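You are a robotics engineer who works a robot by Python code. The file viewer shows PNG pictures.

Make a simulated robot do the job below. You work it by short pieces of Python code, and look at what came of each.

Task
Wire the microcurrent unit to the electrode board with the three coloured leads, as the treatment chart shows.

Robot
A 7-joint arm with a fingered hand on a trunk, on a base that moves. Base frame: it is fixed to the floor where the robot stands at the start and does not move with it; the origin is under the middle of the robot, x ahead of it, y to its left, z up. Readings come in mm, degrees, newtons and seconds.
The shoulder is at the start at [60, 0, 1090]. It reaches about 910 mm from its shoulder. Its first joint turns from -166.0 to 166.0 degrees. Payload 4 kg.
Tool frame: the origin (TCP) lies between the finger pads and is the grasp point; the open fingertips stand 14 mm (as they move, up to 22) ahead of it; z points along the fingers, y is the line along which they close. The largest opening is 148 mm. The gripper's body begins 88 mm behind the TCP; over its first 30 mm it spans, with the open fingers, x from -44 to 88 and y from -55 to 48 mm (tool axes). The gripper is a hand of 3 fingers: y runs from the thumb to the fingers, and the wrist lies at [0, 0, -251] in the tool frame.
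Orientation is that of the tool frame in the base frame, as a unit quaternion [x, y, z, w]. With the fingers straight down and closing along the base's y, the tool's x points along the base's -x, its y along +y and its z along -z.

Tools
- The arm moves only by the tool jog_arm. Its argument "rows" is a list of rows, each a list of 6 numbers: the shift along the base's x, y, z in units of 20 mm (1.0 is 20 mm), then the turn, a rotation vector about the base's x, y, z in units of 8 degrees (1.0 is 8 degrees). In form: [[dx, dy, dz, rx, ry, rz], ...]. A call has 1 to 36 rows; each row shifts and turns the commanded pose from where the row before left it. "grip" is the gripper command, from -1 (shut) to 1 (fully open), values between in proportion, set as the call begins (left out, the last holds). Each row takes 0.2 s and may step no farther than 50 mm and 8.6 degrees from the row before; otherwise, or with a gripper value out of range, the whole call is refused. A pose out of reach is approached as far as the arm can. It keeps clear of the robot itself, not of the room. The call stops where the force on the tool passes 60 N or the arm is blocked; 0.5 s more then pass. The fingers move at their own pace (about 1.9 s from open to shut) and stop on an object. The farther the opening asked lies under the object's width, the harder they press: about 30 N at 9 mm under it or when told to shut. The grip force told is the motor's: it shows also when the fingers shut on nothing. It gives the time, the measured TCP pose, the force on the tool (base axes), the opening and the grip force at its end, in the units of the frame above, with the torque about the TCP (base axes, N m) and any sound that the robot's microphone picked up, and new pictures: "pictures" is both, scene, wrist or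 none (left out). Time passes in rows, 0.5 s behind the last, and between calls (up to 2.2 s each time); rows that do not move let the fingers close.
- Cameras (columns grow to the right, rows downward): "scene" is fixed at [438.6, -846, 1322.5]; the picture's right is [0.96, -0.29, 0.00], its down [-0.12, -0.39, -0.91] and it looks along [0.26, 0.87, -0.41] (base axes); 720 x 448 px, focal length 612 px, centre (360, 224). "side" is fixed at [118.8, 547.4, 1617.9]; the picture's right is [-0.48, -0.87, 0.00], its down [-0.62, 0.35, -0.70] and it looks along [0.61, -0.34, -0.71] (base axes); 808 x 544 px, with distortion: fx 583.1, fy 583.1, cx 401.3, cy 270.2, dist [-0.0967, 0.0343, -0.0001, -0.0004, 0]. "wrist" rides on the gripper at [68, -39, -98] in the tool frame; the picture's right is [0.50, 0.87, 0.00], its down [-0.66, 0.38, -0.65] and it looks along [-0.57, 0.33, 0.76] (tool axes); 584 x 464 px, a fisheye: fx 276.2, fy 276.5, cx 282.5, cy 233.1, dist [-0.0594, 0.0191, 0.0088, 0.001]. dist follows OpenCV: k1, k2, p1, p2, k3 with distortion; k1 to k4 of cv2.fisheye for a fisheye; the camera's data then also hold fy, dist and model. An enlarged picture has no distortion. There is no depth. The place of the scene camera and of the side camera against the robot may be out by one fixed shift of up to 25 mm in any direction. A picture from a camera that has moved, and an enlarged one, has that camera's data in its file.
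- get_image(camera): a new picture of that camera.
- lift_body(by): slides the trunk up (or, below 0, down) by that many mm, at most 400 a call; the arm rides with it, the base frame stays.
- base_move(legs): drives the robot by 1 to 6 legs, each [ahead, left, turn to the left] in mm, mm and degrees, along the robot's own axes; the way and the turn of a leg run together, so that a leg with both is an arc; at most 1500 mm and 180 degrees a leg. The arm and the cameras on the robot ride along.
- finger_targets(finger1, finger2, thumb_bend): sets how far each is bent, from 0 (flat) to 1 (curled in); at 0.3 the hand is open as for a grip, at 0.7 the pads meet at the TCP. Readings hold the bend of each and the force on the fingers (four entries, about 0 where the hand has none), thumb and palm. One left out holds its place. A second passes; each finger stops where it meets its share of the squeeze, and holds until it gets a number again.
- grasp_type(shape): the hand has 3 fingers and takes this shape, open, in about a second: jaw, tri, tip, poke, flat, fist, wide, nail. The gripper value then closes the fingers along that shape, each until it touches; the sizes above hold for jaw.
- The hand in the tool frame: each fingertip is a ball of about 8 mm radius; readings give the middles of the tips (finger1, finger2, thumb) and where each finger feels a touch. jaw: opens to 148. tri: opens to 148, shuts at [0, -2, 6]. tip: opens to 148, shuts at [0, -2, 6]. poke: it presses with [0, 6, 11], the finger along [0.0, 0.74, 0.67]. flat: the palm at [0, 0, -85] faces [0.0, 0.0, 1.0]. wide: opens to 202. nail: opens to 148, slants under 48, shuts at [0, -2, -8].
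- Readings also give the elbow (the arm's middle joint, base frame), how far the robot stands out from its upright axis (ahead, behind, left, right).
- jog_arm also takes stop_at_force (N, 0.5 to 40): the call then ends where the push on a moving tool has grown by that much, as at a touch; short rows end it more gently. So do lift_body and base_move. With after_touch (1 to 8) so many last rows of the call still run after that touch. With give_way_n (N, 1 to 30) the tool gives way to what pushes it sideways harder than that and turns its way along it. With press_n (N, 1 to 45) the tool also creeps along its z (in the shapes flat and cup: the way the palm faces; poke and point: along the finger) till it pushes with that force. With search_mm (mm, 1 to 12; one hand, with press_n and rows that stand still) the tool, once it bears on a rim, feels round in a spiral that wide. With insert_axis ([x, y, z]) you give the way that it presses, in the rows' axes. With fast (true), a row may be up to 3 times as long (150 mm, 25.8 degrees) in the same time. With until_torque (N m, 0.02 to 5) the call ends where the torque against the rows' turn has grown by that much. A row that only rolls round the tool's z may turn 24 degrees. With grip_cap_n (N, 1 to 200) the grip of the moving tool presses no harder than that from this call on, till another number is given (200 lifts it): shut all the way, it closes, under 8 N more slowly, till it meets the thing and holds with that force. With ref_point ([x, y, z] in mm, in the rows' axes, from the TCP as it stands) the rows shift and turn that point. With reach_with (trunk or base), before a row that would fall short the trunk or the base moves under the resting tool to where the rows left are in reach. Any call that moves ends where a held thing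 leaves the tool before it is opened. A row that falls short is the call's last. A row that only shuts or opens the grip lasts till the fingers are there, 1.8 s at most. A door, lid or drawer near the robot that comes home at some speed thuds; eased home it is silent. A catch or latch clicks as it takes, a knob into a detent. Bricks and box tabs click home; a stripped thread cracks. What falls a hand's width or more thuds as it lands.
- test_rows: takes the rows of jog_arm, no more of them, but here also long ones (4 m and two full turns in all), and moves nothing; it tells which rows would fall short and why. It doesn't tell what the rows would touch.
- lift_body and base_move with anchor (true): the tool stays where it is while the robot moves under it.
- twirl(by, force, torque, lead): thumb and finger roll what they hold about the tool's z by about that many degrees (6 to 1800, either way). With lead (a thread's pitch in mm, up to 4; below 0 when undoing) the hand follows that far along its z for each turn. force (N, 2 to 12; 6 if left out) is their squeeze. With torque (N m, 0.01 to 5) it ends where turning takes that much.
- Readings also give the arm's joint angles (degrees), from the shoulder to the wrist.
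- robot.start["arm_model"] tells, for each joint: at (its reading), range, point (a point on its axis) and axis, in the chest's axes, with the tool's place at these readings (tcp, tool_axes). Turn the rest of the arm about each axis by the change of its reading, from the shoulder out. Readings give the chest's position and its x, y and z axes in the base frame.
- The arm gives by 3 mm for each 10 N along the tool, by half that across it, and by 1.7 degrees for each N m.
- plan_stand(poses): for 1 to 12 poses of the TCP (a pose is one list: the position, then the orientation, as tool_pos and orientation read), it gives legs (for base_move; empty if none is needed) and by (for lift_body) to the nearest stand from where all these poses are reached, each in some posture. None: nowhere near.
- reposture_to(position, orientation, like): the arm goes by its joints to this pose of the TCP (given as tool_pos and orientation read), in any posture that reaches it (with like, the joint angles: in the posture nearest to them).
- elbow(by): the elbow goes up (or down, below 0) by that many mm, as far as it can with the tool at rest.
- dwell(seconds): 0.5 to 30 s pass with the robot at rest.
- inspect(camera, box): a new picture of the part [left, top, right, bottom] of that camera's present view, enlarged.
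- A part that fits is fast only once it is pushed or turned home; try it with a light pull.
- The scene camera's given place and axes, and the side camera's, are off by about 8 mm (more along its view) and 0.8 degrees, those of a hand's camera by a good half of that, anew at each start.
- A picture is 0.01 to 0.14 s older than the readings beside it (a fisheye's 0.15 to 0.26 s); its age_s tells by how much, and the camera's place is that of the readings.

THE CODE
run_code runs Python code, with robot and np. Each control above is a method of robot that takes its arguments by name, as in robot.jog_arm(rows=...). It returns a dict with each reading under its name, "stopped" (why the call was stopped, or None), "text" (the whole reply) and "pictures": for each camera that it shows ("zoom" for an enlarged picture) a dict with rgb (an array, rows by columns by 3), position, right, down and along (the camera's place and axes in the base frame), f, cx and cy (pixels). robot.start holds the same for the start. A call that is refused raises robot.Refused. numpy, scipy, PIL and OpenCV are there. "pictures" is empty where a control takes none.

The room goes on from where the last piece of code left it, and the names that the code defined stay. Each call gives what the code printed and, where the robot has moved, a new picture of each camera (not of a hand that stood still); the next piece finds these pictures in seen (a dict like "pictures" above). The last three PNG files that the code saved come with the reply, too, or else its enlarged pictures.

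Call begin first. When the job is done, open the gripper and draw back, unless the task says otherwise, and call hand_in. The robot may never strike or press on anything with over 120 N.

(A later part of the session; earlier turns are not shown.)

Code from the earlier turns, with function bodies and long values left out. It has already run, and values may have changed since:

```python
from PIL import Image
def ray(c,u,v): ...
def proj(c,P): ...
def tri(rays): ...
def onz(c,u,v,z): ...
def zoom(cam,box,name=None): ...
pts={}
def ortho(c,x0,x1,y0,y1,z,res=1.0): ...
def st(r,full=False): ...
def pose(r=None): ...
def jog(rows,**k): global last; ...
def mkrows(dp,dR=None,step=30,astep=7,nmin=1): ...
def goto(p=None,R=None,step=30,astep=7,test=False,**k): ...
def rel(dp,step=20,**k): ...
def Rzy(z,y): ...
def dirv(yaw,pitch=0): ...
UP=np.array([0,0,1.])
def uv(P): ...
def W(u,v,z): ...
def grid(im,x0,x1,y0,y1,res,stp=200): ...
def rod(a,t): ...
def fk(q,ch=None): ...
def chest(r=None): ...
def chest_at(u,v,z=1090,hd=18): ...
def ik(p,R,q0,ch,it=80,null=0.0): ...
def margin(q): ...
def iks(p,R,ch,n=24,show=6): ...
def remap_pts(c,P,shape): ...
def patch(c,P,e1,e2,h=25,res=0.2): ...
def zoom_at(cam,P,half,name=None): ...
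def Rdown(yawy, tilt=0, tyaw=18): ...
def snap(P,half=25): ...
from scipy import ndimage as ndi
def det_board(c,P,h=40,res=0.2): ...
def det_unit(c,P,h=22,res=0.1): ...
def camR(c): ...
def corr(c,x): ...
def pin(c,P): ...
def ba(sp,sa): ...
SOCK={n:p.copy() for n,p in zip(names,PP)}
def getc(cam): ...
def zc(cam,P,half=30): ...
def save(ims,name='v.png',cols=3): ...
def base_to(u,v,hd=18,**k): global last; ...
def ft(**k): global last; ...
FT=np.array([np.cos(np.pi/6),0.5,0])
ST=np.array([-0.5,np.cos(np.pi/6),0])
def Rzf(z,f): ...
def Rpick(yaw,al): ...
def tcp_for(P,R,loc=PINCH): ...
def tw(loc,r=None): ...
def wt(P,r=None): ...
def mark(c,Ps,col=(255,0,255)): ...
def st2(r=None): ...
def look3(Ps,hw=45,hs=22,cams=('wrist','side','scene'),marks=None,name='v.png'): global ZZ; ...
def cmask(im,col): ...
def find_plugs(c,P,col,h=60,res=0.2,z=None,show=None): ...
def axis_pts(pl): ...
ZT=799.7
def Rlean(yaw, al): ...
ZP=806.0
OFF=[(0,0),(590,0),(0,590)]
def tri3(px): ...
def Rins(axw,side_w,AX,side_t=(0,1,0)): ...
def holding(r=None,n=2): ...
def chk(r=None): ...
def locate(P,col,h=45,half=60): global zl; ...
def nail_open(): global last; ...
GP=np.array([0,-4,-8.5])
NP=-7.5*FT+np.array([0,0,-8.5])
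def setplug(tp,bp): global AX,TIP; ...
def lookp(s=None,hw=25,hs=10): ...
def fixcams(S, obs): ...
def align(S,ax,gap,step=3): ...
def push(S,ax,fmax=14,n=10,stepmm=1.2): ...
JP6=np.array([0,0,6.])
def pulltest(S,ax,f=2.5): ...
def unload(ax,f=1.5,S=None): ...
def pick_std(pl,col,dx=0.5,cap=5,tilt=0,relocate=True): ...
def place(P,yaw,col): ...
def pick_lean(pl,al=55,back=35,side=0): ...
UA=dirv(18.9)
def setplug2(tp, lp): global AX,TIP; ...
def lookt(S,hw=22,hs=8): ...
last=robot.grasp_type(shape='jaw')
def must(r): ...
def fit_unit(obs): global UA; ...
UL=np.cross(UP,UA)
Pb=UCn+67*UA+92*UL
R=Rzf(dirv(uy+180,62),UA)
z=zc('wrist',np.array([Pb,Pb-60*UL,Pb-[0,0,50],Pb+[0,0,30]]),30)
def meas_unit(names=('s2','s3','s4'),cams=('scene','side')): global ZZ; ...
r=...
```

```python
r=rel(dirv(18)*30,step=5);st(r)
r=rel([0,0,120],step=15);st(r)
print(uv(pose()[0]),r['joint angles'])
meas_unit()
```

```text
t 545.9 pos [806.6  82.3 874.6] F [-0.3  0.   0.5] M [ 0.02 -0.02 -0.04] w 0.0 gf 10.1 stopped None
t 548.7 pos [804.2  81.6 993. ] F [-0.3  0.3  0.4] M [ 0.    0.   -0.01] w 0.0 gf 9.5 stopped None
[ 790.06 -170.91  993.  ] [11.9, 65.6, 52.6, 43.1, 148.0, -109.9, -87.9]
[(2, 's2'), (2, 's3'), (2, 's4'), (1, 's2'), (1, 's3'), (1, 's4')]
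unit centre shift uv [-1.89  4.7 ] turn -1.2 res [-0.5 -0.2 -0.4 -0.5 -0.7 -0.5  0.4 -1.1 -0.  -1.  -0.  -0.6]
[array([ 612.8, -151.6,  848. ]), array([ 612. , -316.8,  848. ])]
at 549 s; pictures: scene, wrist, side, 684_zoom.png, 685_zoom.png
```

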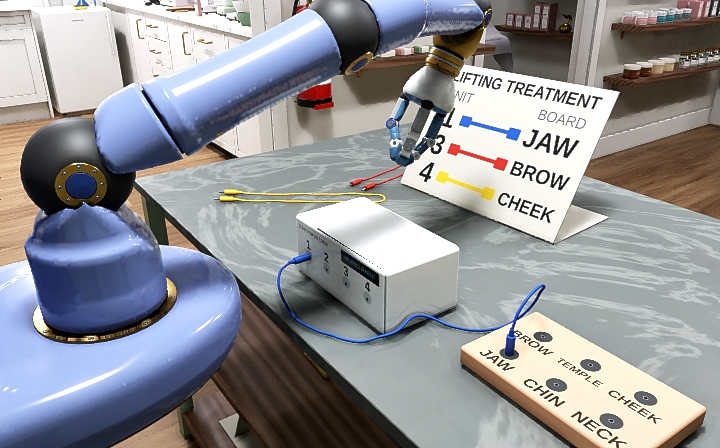

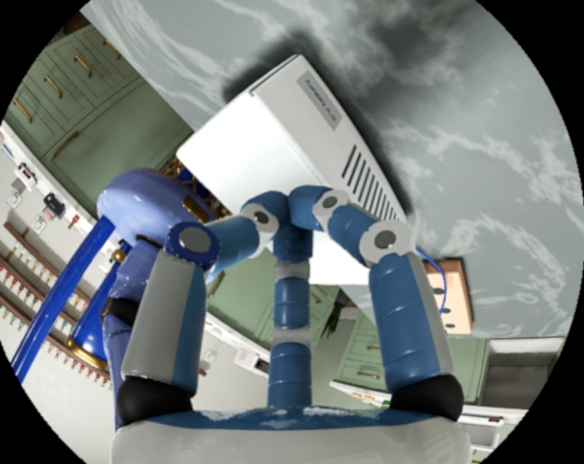

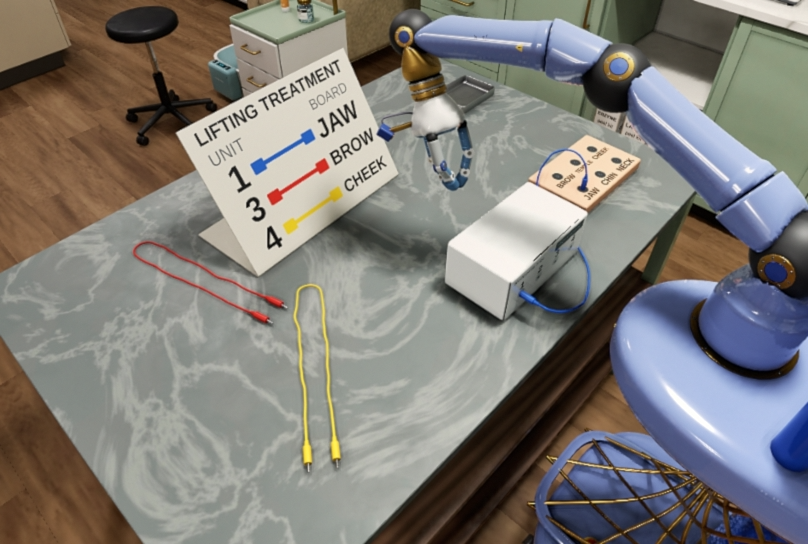

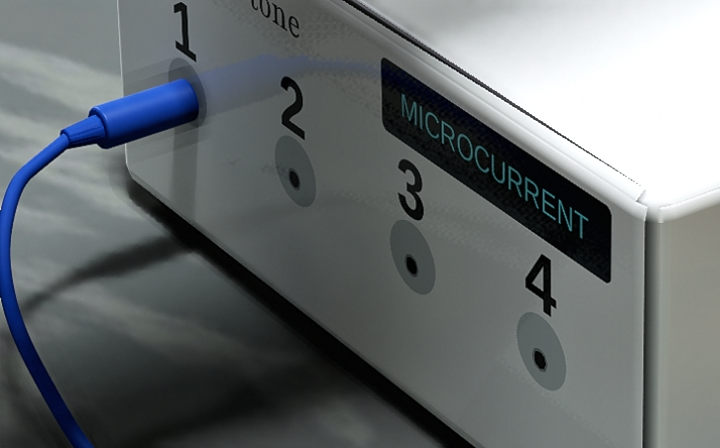

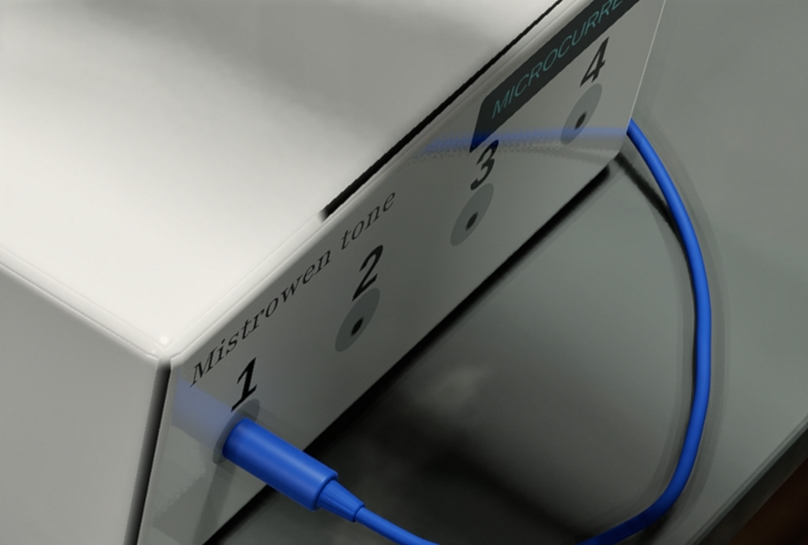

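```python
print([j['range'] for j in robot.start['arm_model']['joints']] if 'joints' in robot.start['arm_model'] else robot.start['arm_model'])
print(chest(),GP,NP,JP6,FT,ST)
```

```text
{'at': [6.48, 4.72, 1.93, 102.95, -0.17, 72.33, -94.52], 'range': [[-164.0, 164.0], [-84.0, 118.0], [-147.0, 147.0], [2.0, 147.0], [-164.0, 164.0], [-115.0, 115.0], [-172.0, 172.0]], 'point': [[60.0, -0.1, -161.7], [60.0, -0.1, 0.2], [68.2, -1.0, 100.8], [123.7, -6.1, 332.7], [233.1, -14.8, 336.0], [442.0, -31.3, 269.3], [442.0, -31.3, 199.3]], 'axis': [[0.0, 0.0001, -1.0], [0.1129, 0.9936, 0.0001], [0.0817, -0.0093, 0.9966], [0.0796, 0.9968, 0.0028], [0.9499, -0.075, -0.3034], [0.0787, 0.9969, 0.0], [0.0001, 0.0, -1.0]], 'slides': [False, False, False, False, False, False, False], 'tcp': [442.0, -31.3, 18.6], 'tool_axes': [[-1.0, 0.0, -0.0001], [0.0, 1.0, 0.0], [0.0001, 0.0, -1.0]]}
(array([ 287.2, -168.7, 1094.9]), array([[ 0.95, -0.32,  0.  ],
       [ 0.32,  0.95,  0.  ],
       [-0.  , -0.  ,  1.  ]])) [ 0.  -4.  -8.5] [-6.5  -3.75 -8.5 ] [0. 0. 6.] [0.87 0.5  0.  ] [-0.5   0.87  0.  ]
at 549 s; pictures: none, as the robot has not moved
```

```python
def Wy(t): return t+18
ch=chest_at(200,60)
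print('pick');o=iks(W(640,265,820),Rdown(160-90),ch)
print('carry');o=iks(W(900,-20,840),Rdown(Wy(270)-90),ch)
ch2=chest_at(232,-600)
print('park B');o=iks(W(935,-680,810),Rdown(Wy(270)-90),ch2)
print('lean B');o=iks(W(935,-680,810),Rpick(Wy(270),55),ch2)
print('lean A');o=iks(W(850,-750,810),Rpick(Wy(270),55),ch2)
AXt=np.array([0.6,0.22,0.76]);AXt/=np.linalg.norm(AXt)
print('cheek from right');o=iks(SOCK['cheek']+[0,0,30],Rins(-UP,dirv(Wy(90)),AXt,-FT),ch2)
print('brow from right');o=iks(SOCK['brow']+[0,0,30],Rins(-UP,dirv(Wy(90)),AXt,-FT),chest_at(200,-440))
```

```text
pick
   [-53.  43. -31. 111.  37.  36. -54.] margin 36.0 elbow uv [ 426.  250. 1316.]
   [ -77.   66.  -68.  111. -107.  -62.  103.] margin 36.0 elbow uv [ 363.  358. 1214.]
   [-31.  38.  -3. 111.   4.  30. -27.] margin 36.0 elbow uv [ 465.  181. 1332.]
   [-13.  40.  18. 111. -22.  32.  -5.] margin 36.0 elbow uv [ 493.  128. 1327.]
   [  23.   73.   74.  111.  101.  -69. -148.] margin 24.0 elbow uv [ 573.  -35. 1178.]
   [-16.  39.  15. 111. 161. -32. 172.] margin 0.0 elbow uv [ 489.  135. 1328.]
carry
   [ 26.  83.  70.  40. 110. -83.  12.] margin 32.0 elbow uv [ 578.  -54. 1119.]
   [ -11.   83.  -70.   40. -110.  -83.  -26.] margin 32.0 elbow uv [ 596.   92. 1119.]
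   [-10.  80. -60.  40.  60.  79. 155.] margin 17.0 elbow uv [ 595.   86. 1132.]
   [  25.   82.   67.   40.  -67.   82. -168.] margin 4.0 elbow uv [ 578.  -52. 1123.]
park B
   [ 24.  86.  70.  37. 109. -81.  11.] margin 32.0 elbow uv [ 613. -707. 1100.]
   [ -10.   86.  -70.   37. -109.  -81.  -25.] margin 32.0 elbow uv [ 629. -575. 1100.]
   [ -9.  83. -59.  37.  61.  78. 156.] margin 16.0 elbow uv [ 629. -581. 1112.]
   [  24.   85.   66.   37.  -67.   80. -169.] margin 3.0 elbow uv [ 613. -705. 1105.]
lean B
   [  6.  83.  41.  36. 103. -83.  -4.] margin 32.0 elbow uv [ 630. -610. 1102.]
   [-22.  91. -71.  36.  39.  73. 147.] margin 25.0 elbow uv [ 616. -504. 1072.]
   [ -23.   97.  -90.   36. -121.  -78.  -37.] margin 21.0 elbow uv [ 613. -501. 1050.]
lean A
   [ 22.  66.  36.  77. 103. -71.  12.] margin 44.0 elbow uv [ 597. -698. 1199.]
   [-35.  84. -70.  77.  45.  53. 127.] margin 34.0 elbow uv [ 588. -438. 1111.]
   [ -37.   92.  -81.   77. -120.  -60.  -59.] margin 26.0 elbow uv [ 583. -428. 1070.]
   [  24.   68.   39.   77.  -80.   73. -167.] margin 5.0 elbow uv [ 596. -708. 1192.]
cheek from right
   [ 20.  55.  -6.  80.  37.  76. 104.] margin 39.0 elbow uv [ 569. -703. 1255.]
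   [ 63.  90.  84.  80. 131. -83. -20.] margin 28.0 elbow uv [ 480. -882. 1086.]
   [   2.   61.  -36.   80. -122.  -89.  -88.] margin 26.0 elbow uv [ 599. -631. 1229.]
   [-119.  -82. -106.   80.  142.  -77.  -26.] margin 2.0 elbow uv [ 485. -876. 1125.]
brow from right
   [ 21.  60.  -4.  68.  35.  81. 108.] margin 34.0 elbow uv [ 549. -552. 1226.]
   [ 56.  91.  85.  68. 131. -87. -24.] margin 27.0 elbow uv [ 476. -701. 1081.]
   [   5.   65.  -35.   68. -121.  -92.  -82.] margin 23.0 elbow uv [ 575. -487. 1204.]
   [-125.  -84. -106.   68.  142.  -82.  -29.] margin 0.0 elbow uv [ 480. -696. 1115.]
at 549 s; pictures: none, as the robot has not moved
```

```python
nail_open()
base_to(200,60)
P1=W(630,277,ZP)-28*dirv(160)
R=Rdown(70)
goto(P1+[0,0,90],R,test=True)
r=goto(P1+[0,0,90],R,step=25);st(r);print(r['joint angles'])
```

```text
base [ 200.32   64.45 1094.1 ] [168.5, 124.3, 18.8] None
every row is in reach
fingertips at the last pose, as now bent (base frame): [[524.0, 470.0, 904.0], [567.0, 455.0, 904.0], [532.0, 426.0, 904.0]]
t 559.1 pos [539.7 448.3 896.7] F [ 0.6  0.4 -0.1] M [ 0.01  0.02 -0.02] w 36.8 gf 0.1 stopped None
[26.0, 60.6, 75.8, 109.8, 114.4, -68.6, -155.9]
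at 559 s; pictures: scene, wrist, side
```

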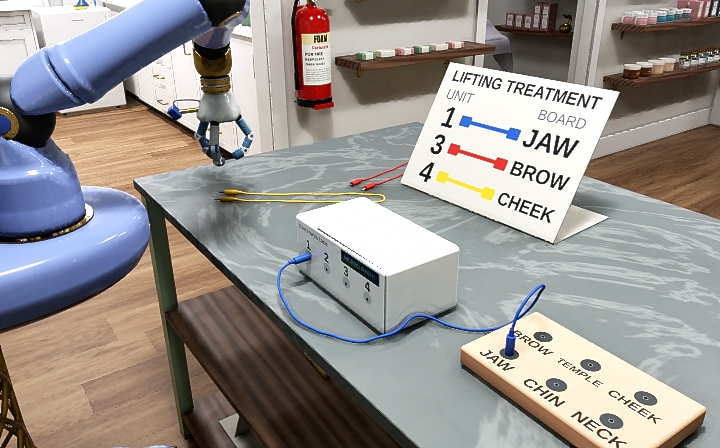

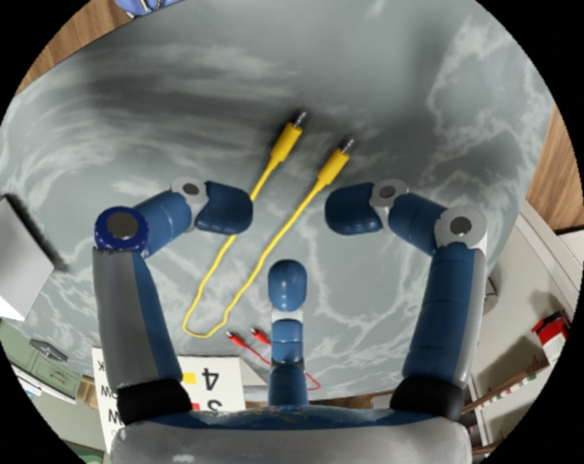

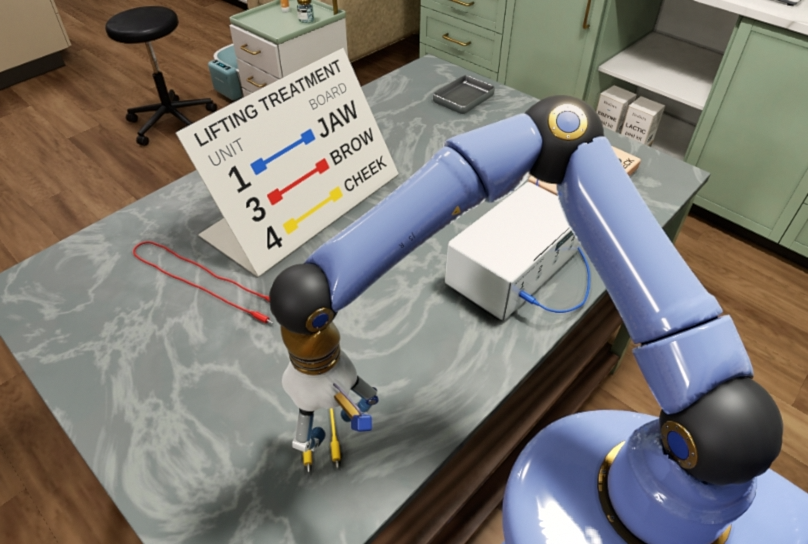

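```python
pl=locate(P1,'yellow',h=70,half=70)
print(pl)
pl=pick_std(pl,'yellow')
```

```text
yellow centre [537.73 448.03 806.  ] uv [649.86 259.93] yaw 160.6 L 29.2 w 12.3
yellow centre [551.47 487.58 806.  ] uv [675.15 293.31] yaw 160.6 L 29.2 w 13.4
{'c': array([537.73, 448.03, 806.  ]), 'yaw': np.float64(160.56825115918798), 'tip': array([511.33, 457.34, 806.  ]), 'L': np.float64(29.200000000000415), 'w': np.float64(12.30632315276638)}
yellow centre [538.36 448.26 806.  ] uv [650.53 259.96] yaw 160.9 L 29.6 w 12.6
t 565.0 pos [539.9 453.  799.5] F [ 1.1  0.5 -0.2] M [-0.01  0.04 -0.01] w 37.7 gf 0.0 stopped stopped in row 11: the force on the tool changed by as much as was asked; the commanded pose now lies on the row's line, as far along as the tool got
t 568.1 pos [539.1 452.5 809.8] F [0.4 0.  0.2] M [ 0.    0.02 -0.01] w 14.1 gf 4.7 stopped None
  bend [0.74, 0.74, 0.58] ff [2.0, 2.0, 0.0, 0.0, 4.1, 0.0] tips [[8.6, 5.8, -9.8], [-9.1, 6.0, -10.0], [0.1, -16.7, -8.6]] touch [[9.1, -0.6, -8.5], [-9.2, -0.1, -9.8], [0.1, -12.0, -7.0]]
at 568 s; pictures: scene, wrist, side, 695_zoom.png, 699_zoom.png
```

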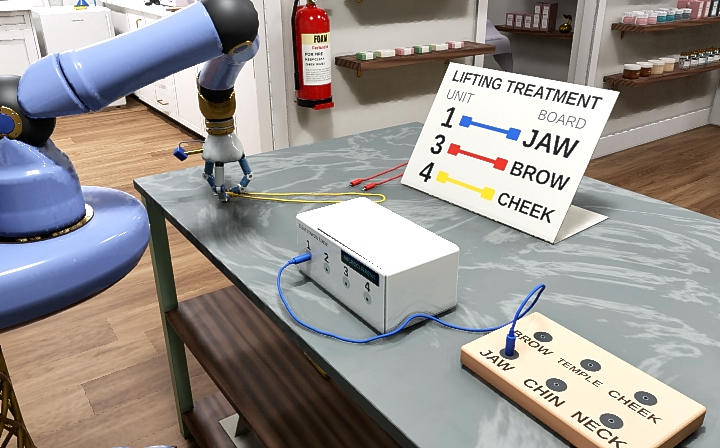

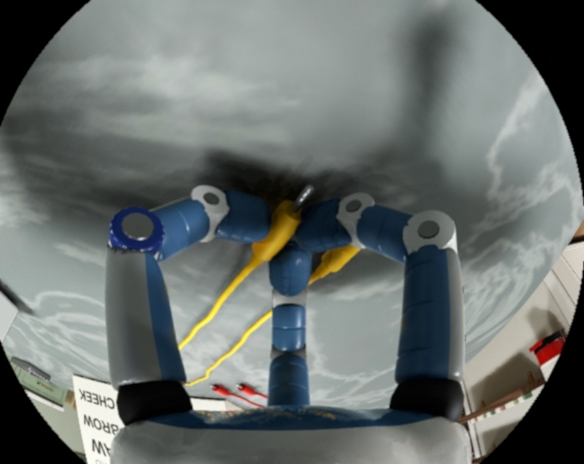

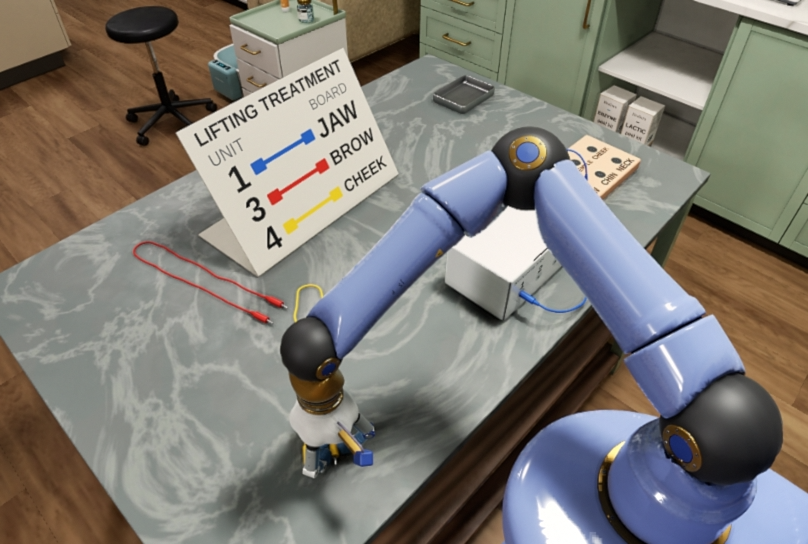

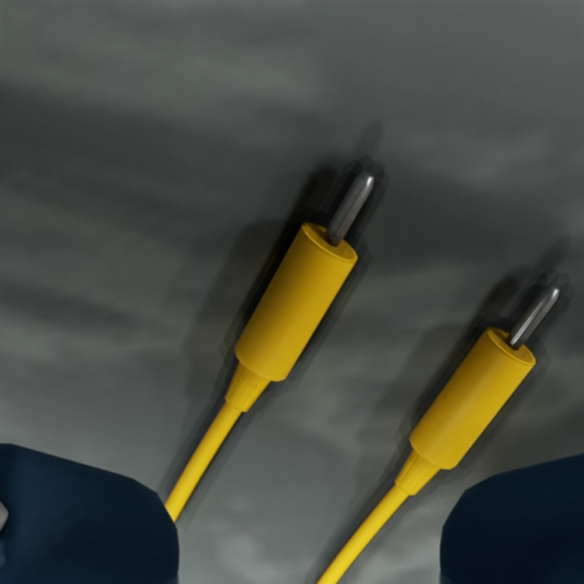

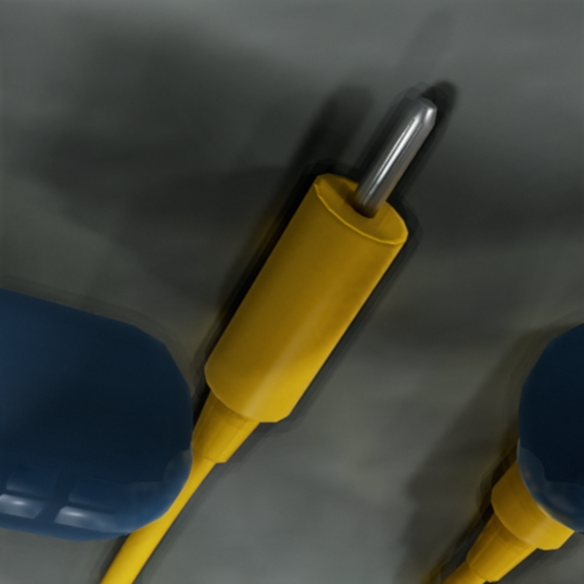

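```python
def carry(pts,step=12,astep=4):
    for (u,v,z,ty,tilt) in pts:
        R=Rdown(Wy(ty)-90,tilt,18)
        r=goto(tcp_for(W(u,v,z),R,GP),R,step=step,astep=astep);print(uv(tw(GP)).round(0),r['joint angles'],r['finger forces'],r['stopped']);must(r);chk()
r=jog([[0]*6]*3,grip=-1,grip_cap_n=7);chk()
carry([(615,245,822,170,0),(605,190,824,215,0),(650,110,824,265,0),(770,30,824,280,0),(890,-40,824,280,8),(915,-100,824,270,10)])
```

```text
[617. 247. 821.] [27.8, 76.1, 75.0, 117.3, 96.3, -70.7, -172.4] [3.4, 3.2, 0.0, 0.0, 6.4, 0.1] None
[618. 247. 822.] [29.3, 80.5, 79.1, 117.5, 93.8, -76.2, -172.5] [3.5, 3.4, 0.1, 0.0, 6.4, 0.0] None
[618. 247. 822.] [29.2, 80.5, 79.0, 117.5, 93.8, -76.2, -172.5] [3.6, 3.4, 0.0, 0.1, 6.3, 0.0] None
[618. 247. 822.] [29.2, 80.5, 79.0, 117.5, 93.8, -76.1, -172.5] [3.5, 3.4, 0.0, 0.1, 6.3, 0.0] None
[618. 247. 822.] [29.2, 80.5, 79.0, 117.5, 93.8, -76.1, -172.5] [3.5, 3.4, 0.0, 0.0, 6.4, 0.0] None
[618. 247. 822.] [29.2, 80.5, 79.0, 117.5, 93.8, -76.1, -172.5] [3.5, 3.4, 0.0, 0.1, 6.4, 0.0] None
at 573 s; pictures: scene, wrist, side
```

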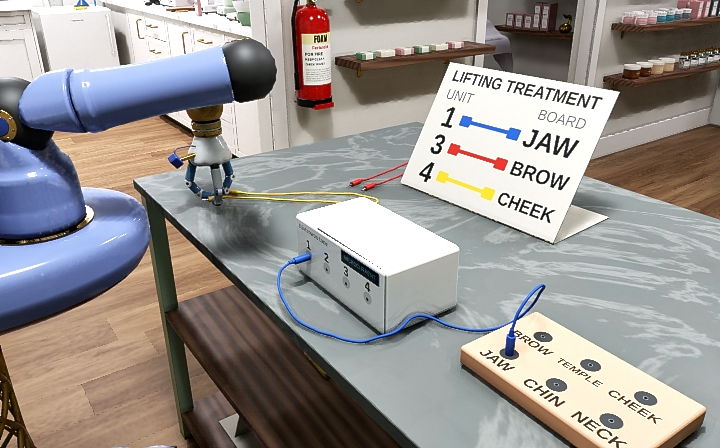

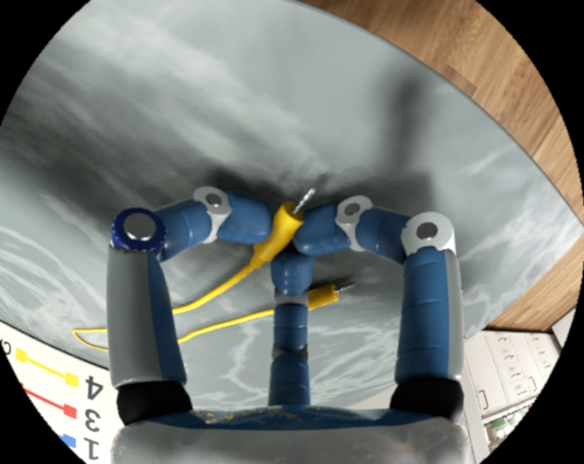

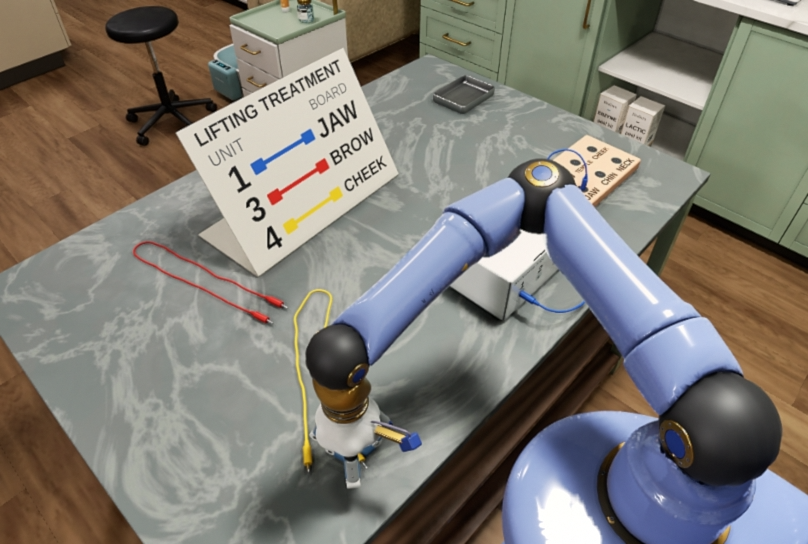

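```python
p,R=pose();y=R.apply([0,1,0]);yaw=np.degrees(np.arctan2(y[1],y[0]))+90;print(yaw,R.apply([0,0,1]))
P=tw(GP)
pl=place(P,yaw-8,'yellow')
r=rel([0,0,150],step=20);st(r)
o=iks(pose()[0],pose()[1],chest())
```

```text
188.1474508812886 [-0.   -0.01 -1.  ]
t 576.8 pos [509.8 429.4 799.4] F [-0.2 -0.1  1.2] M [-0.04  0.   -0.01] w 13.0 gf 6.5 stopped stopped in row 14: the force on the tool changed by as much as was asked; the commanded pose now lies on the row's line, as far along as the tool got
yellow centre [511.75 425.89 806.  ] uv [618.31 246.91] yaw 179.9 L 29.6 w 12.6
t 582.2 pos [510.2 427.4 990.3] F [ 0.  -0.3 -0.3] M [-0.04 -0.03  0.02] w 35.6 gf 0.1 stopped None
   [-65.  20. -46. 112.  17.  55. -61.] margin 35.0 elbow uv [ 339.  181. 1397.]
   [ -87.   54.  -91.  112. -124.  -78.   86.] margin 35.0 elbow uv [ 307.  336. 1286.]
   [-19.  15.   8. 112.  -3.  53. -43.] margin 35.0 elbow uv [ 371.  112. 1405.]
   [  5.  18.  36. 112. -13.  54. -34.] margin 35.0 elbow uv [ 390.   78. 1401.]
   [ 26.  27.  65. 112. 151. -59. 161.] margin 11.0 elbow uv [ 426.   25. 1381.]
   [  32.   70.  102.  112.  113.  -93. -169.] margin 3.0 elbow uv [ 546.  -68. 1211.]
at 582 s; pictures: scene, wrist, side, 720_zoom.png
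```

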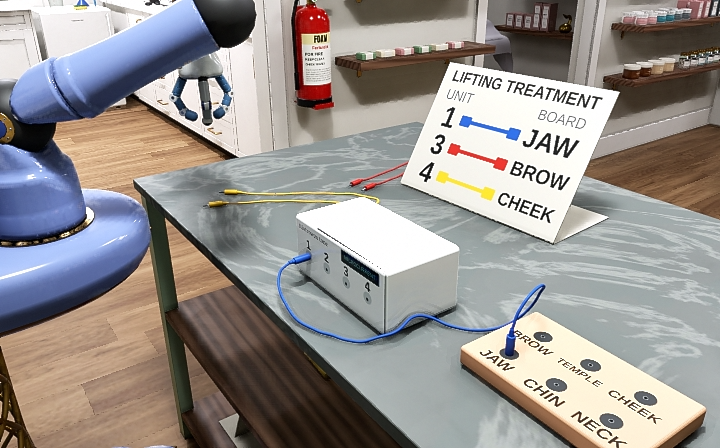

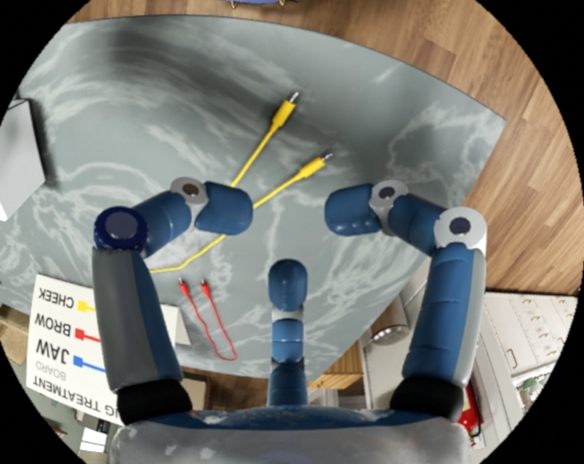

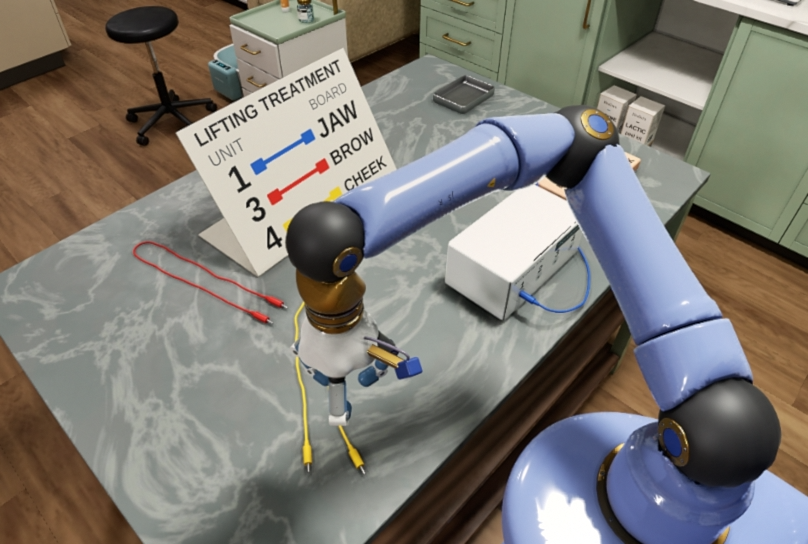

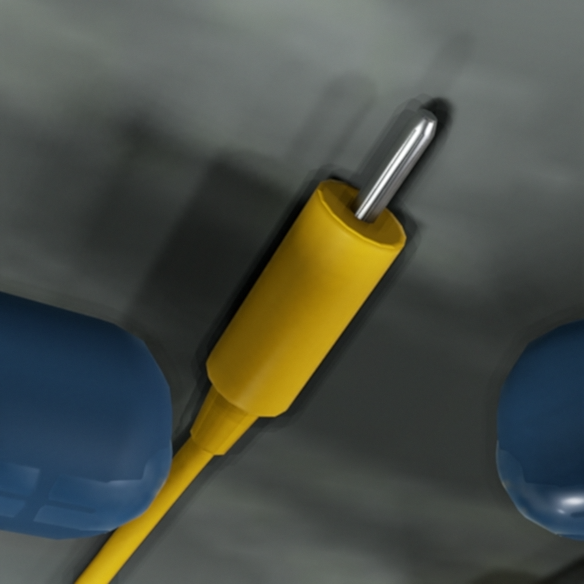

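```python
p=pose()[0]+[0,0,20];R=Rdown(pl['yaw']-90)
last=robot.reposture_to(position=[float(x) for x in p],orientation=[float(x) for x in R.as_quat()],like=[-75,42,-78,112,-135,-68,105]);st(last);print(last['joint angles'])
def path_rows(poses,step=60,astep=15):
    p0,R0=pose();rows=[]
    for p,R in poses:
        rows+=[[float(x) for x in row] for row in mkrows(np.array(p)-p0,R*R0.inv(),step,astep)];p0,R0=np.array(p),R
    return rows
def cpose(u,v,z,ty,tilt):
    R=Rdown(Wy(ty)-90,tilt,18);return tcp_for(W(u,v,z),R,GP),R
pts=[(605,190,824,215,0),(650,110,824,265,0),(770,30,824,280,0),(890,-40,824,280,8),(915,-100,824,270,10)]
rows=path_rows([cpose(618,247,808,162,0)]+[cpose(*q) for q in pts]);print(len(rows));print(robot.test_rows(rows=rows)['text'])
```

```text
Traceback (most recent call last):
  File "code77", line 2, in <module>
    last=robot.reposture_to(position=[float(x) for x in p],orientation=[float(x) for x in R.as_quat()],like=[-75,42,-78,112,-135,-68,105]);st(last);print(last['joint angles'])
Refused: it found no way there; nothing moved
at 582 s; pictures: scene, wrist, side
```

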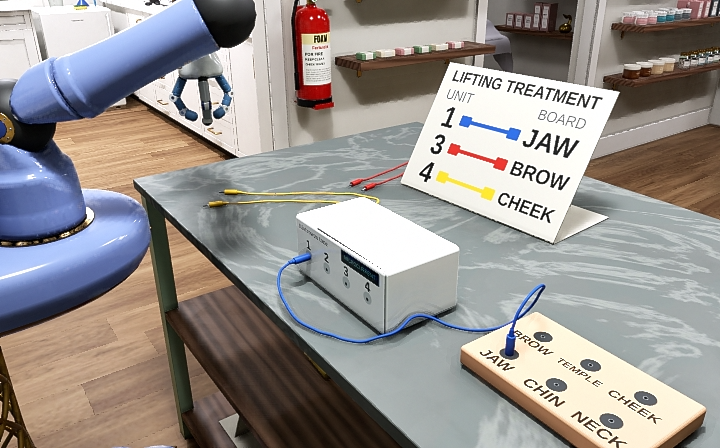

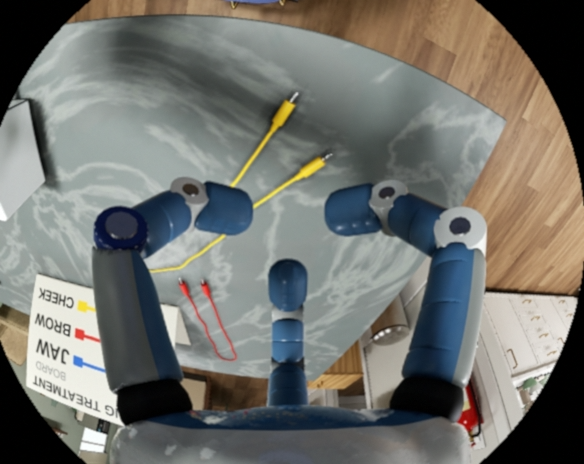

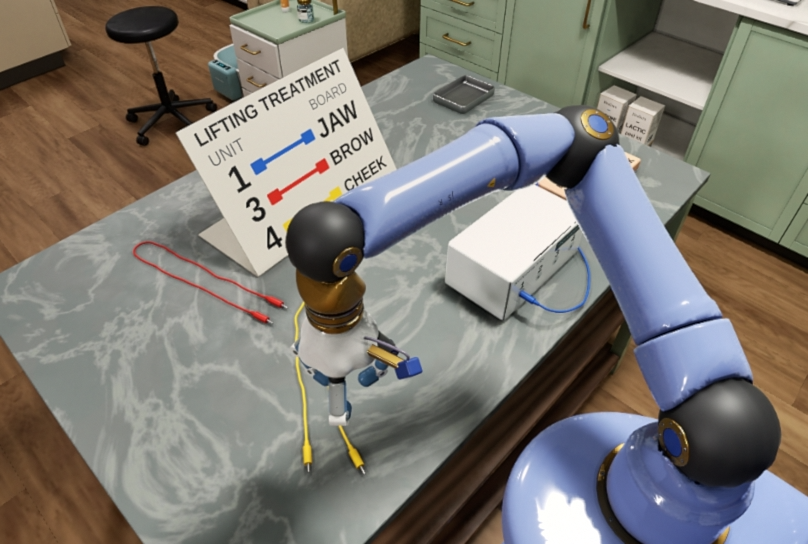

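```python
def path_rows(poses,step=60,astep=15):
    p0,R0=pose();rows=[]
    for p,R in poses:
        rows+=[[float(x) for x in row] for row in mkrows(np.array(p)-p0,R*R0.inv(),step,astep)];p0,R0=np.array(p),R
    return rows
FL=-90
def cpose(u,v,z,ty,tilt):
    R=Rdown(Wy(ty)+FL,tilt,18);return tcp_for(W(u,v,z),R,GP),R
def repost(p,R,like):
    global last
    last=robot.reposture_to(position=[float(x) for x in p],orientation=[float(x) for x in R.as_quat()],like=[float(x) for x in like]);st(last);print(last['joint angles'])
p=pose()[0]+[0,0,20];R=Rdown(pl['yaw']-90)
repost(p,R,[-19,15,8,112,-3,53,-43])
```

```text
t 586.3 pos [ 510.6  427.3 1011.3] F [ 0.5 -0.2  0.9] M [0.   0.01 0.01] w 35.6 gf 0.0 stopped None
[-20.4, 13.0, 6.6, 110.5, -1.7, 56.3, -43.4]
at 586 s; pictures: scene, wrist, side
```

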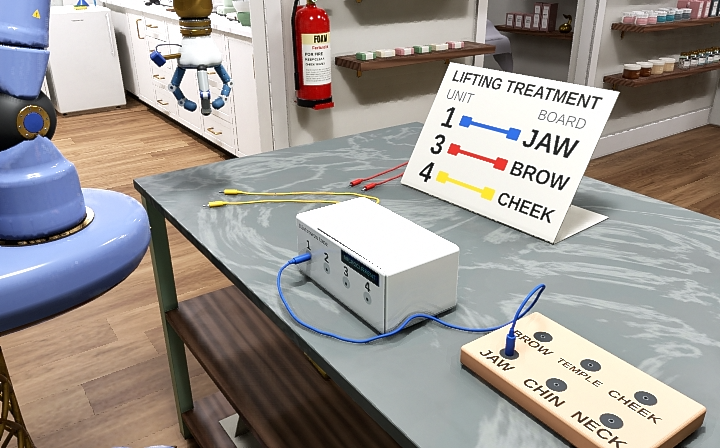

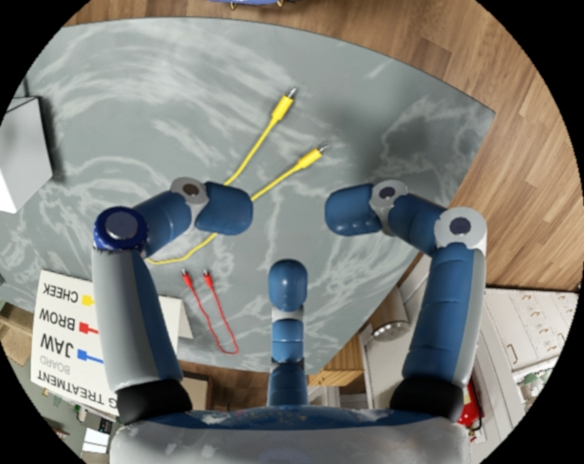

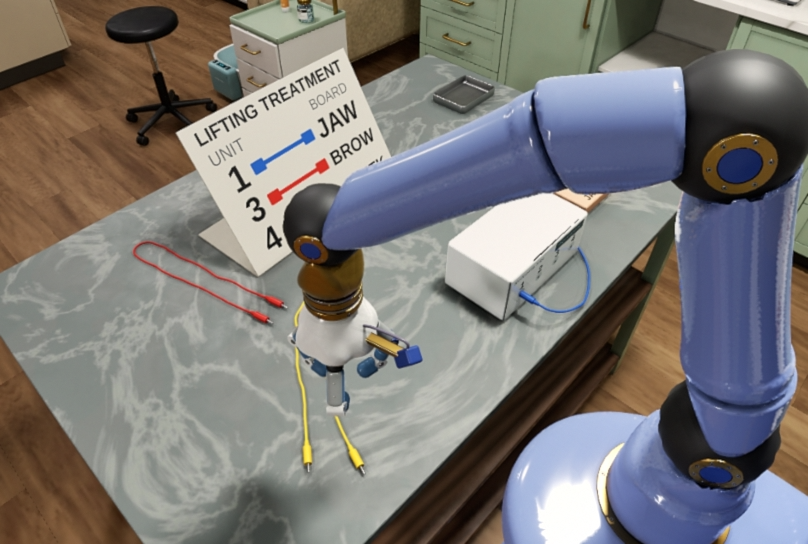

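```python
def pick_std(pl,col,dx=0.5,cap=5,tilt=0,relocate=True):
    R=Rdown(pl['yaw']+FL,tilt,pl['yaw']+FL)
    r=goto(tcp_for(pl['c']+[0,0,35],R,[dx,-5.5,-6]),R,step=20);assert not r['stopped'],r['stopped']
    assert np.linalg.norm(tw([dx,-5.5,-6])-pl['c']-[0,0,35])<5,'short'
    if relocate:
        try: pl=locate(pl['c'],col,h=35)
        except IndexError: print('not relocated')
    R=Rdown(pl['yaw']+FL,tilt,pl['yaw']+FL)
    r=goto(tcp_for(pl['c']+[0,0,8],R,[dx,-5.5,-6]),R,step=10);assert not r['stopped'],r['stopped']
    r=rel([0,0,-15],step=1.0,stop_at_force=2.5);st(r)
    r=jog([[0]*6]*6,grip=-1,grip_cap_n=cap,press_n=3,insert_axis=[0,0,-1])
    r=rel([0,0,12],step=4);st2();chk();return pl
def place(P,yaw,col,tilt=0):
    R=Rdown(yaw+FL,tilt,18)
    r=goto(tcp_for([P[0],P[1],ZT+20],R,GP),R,step=10,astep=4);chk()
    r=rel([0,0,-16],step=1.0,stop_at_force=2);st(r)
    r=jog([[0]*6]*3,grip=-0.5)
    r=rel([0,0,40],step=10)
    if r['stopped']: r=rel([0,0,ZT+42-pose()[0][2]],step=10)
    try: return locate(P,col,h=45)
    except IndexError: print('not located')
def carry(pts,step=12,astep=4):
    for q in pts:
        p,R=cpose(*q)
        r=goto(p,R,step=step,astep=astep);print(uv(tw(GP)).round(0),r['joint angles'],r['finger forces'],r['stopped']);must(r);chk()
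        assert np.linalg.norm(pose()[0]-p)<6,'short'
FL=90
jog([[0,0,0,0,0,-2.5]]*9);print(last['joint angles'])
pts=[(605,190,824,215,0),(650,110,824,265,0),(770,30,824,280,0),(890,-40,824,280,8),(915,-100,824,270,10)]
rows=path_rows([cpose(618,247,808,162,0)]+[cpose(*q) for q in pts]);print(len(rows));t=robot.test_rows(rows=rows)['text'];print(t)
assert 'every row' in t
pl=pick_std(pl,'yellow')
```

```text
[-39.8, 13.7, -15.8, 110.2, 4.6, 56.7, 131.0]
20
every row is in reach
fingertips at the last pose, as now bent (base frame): [[910.0, 214.0, 826.0], [924.0, 171.0, 826.0], [880.0, 180.0, 819.0]]
yellow centre [510.32 424.49 806.  ] uv [616.52 246.02] yaw 180.0 L 31.4 w 12.6
t 595.0 pos [510.2 419.2 799.8] F [-0.3 -0.2  0.7] M [-0.03  0.01 -0.01] w 35.8 gf 0.1 stopped stopped in row 10: the force on the tool changed by as much as was asked; the commanded pose now lies on the row's line, as far along as the tool got
t 597.8 pos [509.1 419.  810.3] F [-0.1 -0.4 -0.6] M [-0.01  0.02 -0.02] w 15.3 gf 4.9 stopped None
  bend [0.73, 0.73, 0.59] ff [2.2, 1.5, 0.0, 0.1, 3.9, 0.1] tips [[11.4, 6.8, -8.9], [-11.4, 8.6, -9.3], [0.3, -17.0, -8.9]] touch [[10.9, 1.0, -7.8], [-10.8, 1.6, -9.2], [0.3, -10.7, -7.3]]
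at 598 s; pictures: scene, wrist, side, 732_zoom.png
```

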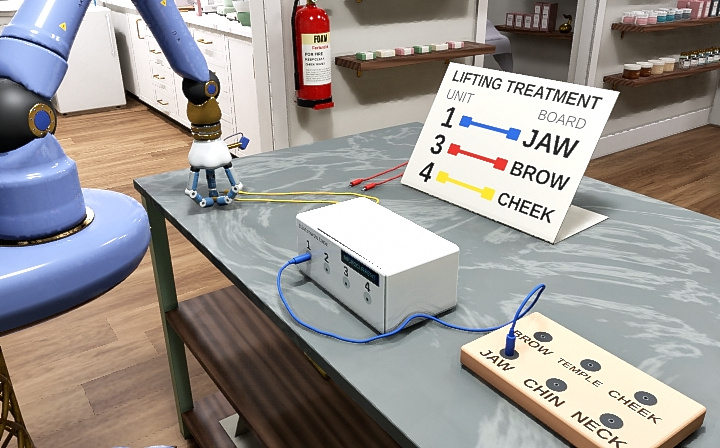

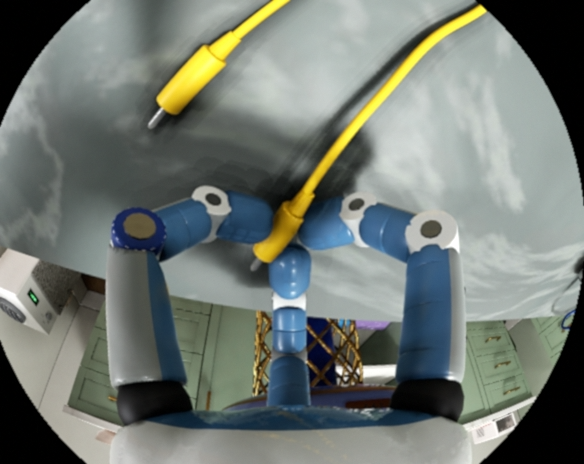

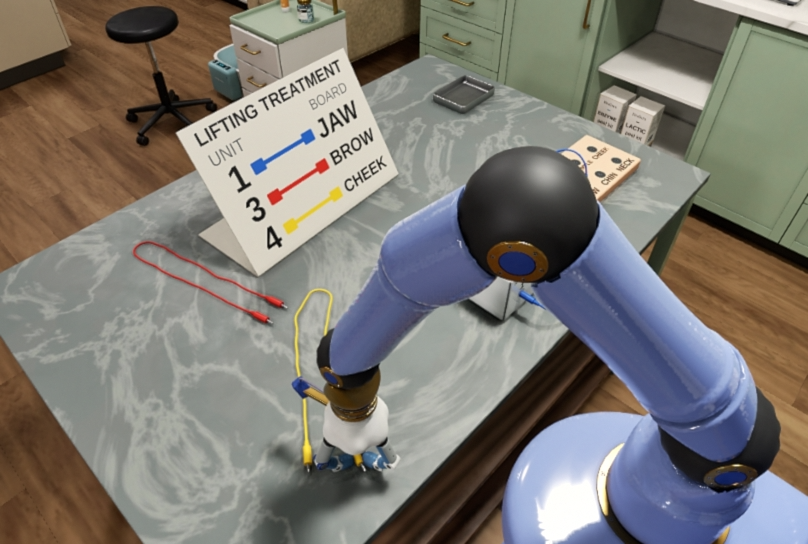

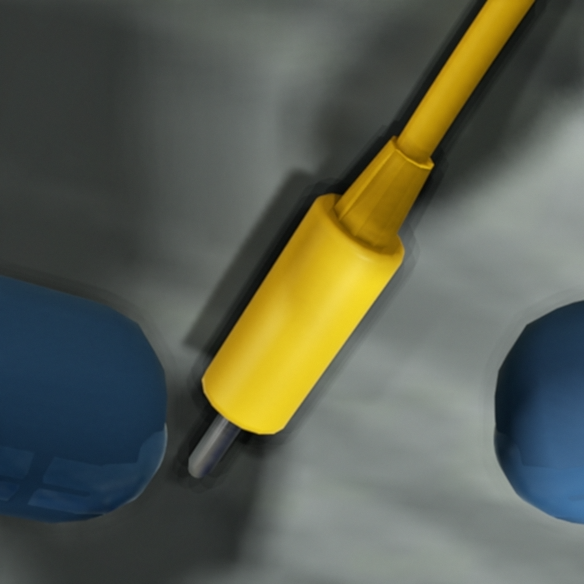

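```python
r=jog([[0]*6]*3,grip=-1,grip_cap_n=7);chk()
carry(pts)
```

```text
[608. 190. 825.] [-17.7, 33.0, 0.4, 124.5, -0.3, 22.6, 74.7] [3.7, 2.8, 0.1, 0.0, 6.1, 0.0] None
[647. 109. 822.] [5.2, 36.1, 12.7, 119.7, -17.5, 26.0, 26.5] [3.8, 2.9, 0.1, 0.0, 6.2, 0.0] None
[771.  30. 825.] [18.4, 49.9, 19.7, 90.6, -21.6, 43.3, 1.3] [3.8, 2.8, 0.0, 0.0, 6.3, 0.0] None
[891. -37. 824.] [19.8, 64.6, 19.5, 59.8, -21.6, 50.2, -8.5] [3.6, 3.0, 0.0, 0.0, 6.2, 0.0] None
[ 915. -102.  822.] [23.0, 72.4, 19.4, 43.1, -18.1, 57.0, -9.0] [3.7, 3.6, 0.1, 0.0, 6.9, 0.1] None
at 612 s; pictures: scene, wrist, side
```

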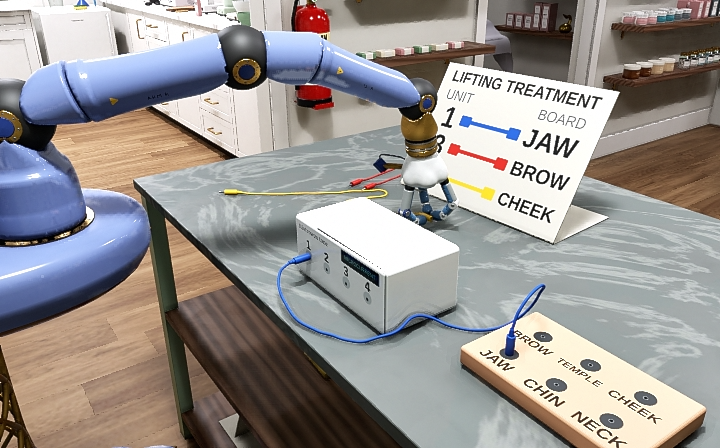

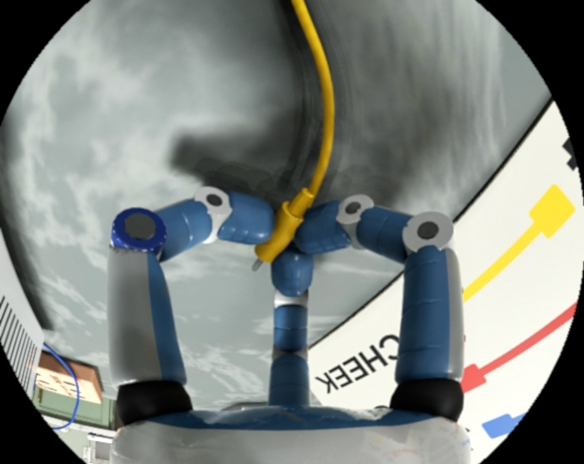

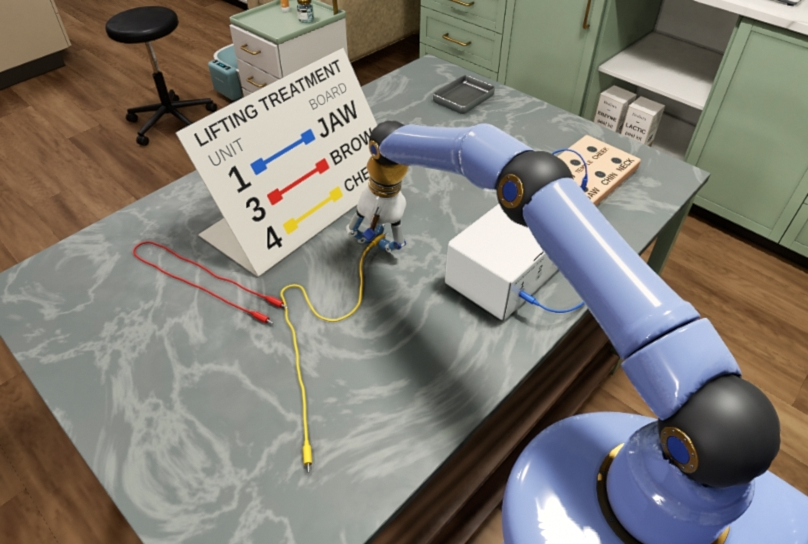

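```python
base_to(215,-230);chk();print(uv(tw(GP)),last['finger forces'])
```

```text
base [ 213.36 -224.52 1088.6 ] [271.1, -150.4, 18.6] None
[ 927.63 -394.56  824.18] [3.8, 3.6, 0.0, 0.0, 6.9, 0.0]
at 614 s; pictures: scene, wrist, side
```

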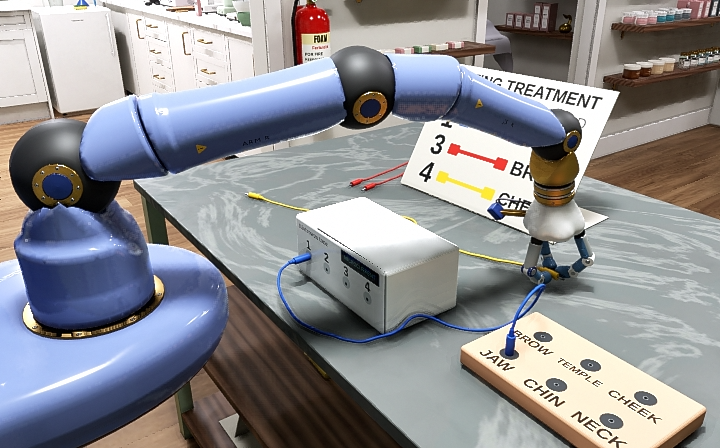

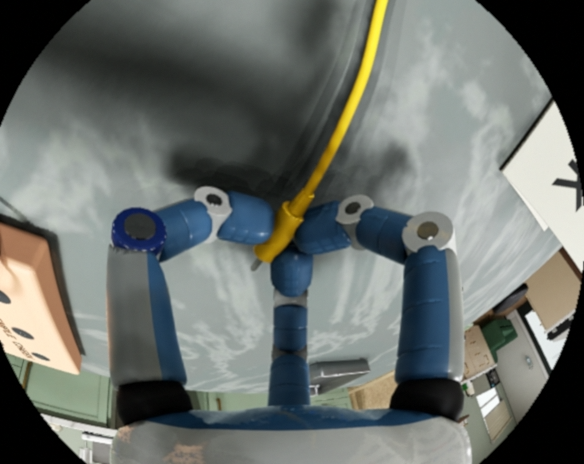

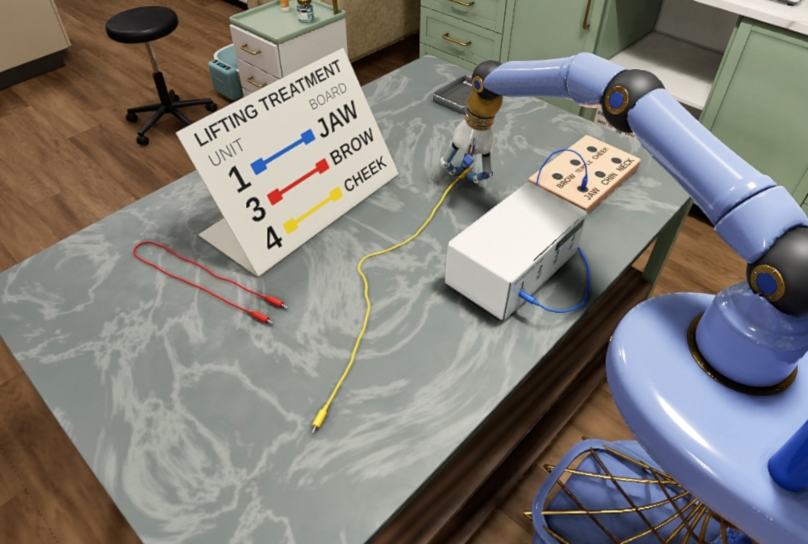

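```python
base_to(222,-520);chk();print(uv(tw(GP)),last['finger forces'])
plB=place(W(930,-685,ZP),Wy(270),'yellow',tilt=5)
r=rel([0,0,130],step=20);st(r)
```

```text
base [ 221.45 -523.24 1090.2 ] [373.2, -429.0, 18.2] None
[ 937.81 -693.96  822.88] [3.8, 3.7, 0.0, 0.0, 6.9, 0.0]
t 620.9 pos [1099.  -363.3  799.8] F [0.1 0.1 1.1] M [-0.03  0.03  0.  ] w 14.2 gf 7.0 stopped stopped in row 13: the force on the tool changed by as much as was asked; the commanded pose now lies on the row's line, as far along as the tool got
yellow centre [1092.72 -364.79  806.  ] uv [ 926.52 -684.61] yaw -70.1 L 31.2 w 12.8
t 626.1 pos [1098.7 -363.   971.2] F [-0.1  0.4 -0.1] M [ 0.    0.03 -0.01] w 37.1 gf 0.1 stopped None
at 626 s; pictures: scene, wrist, side, 754_zoom.png
```

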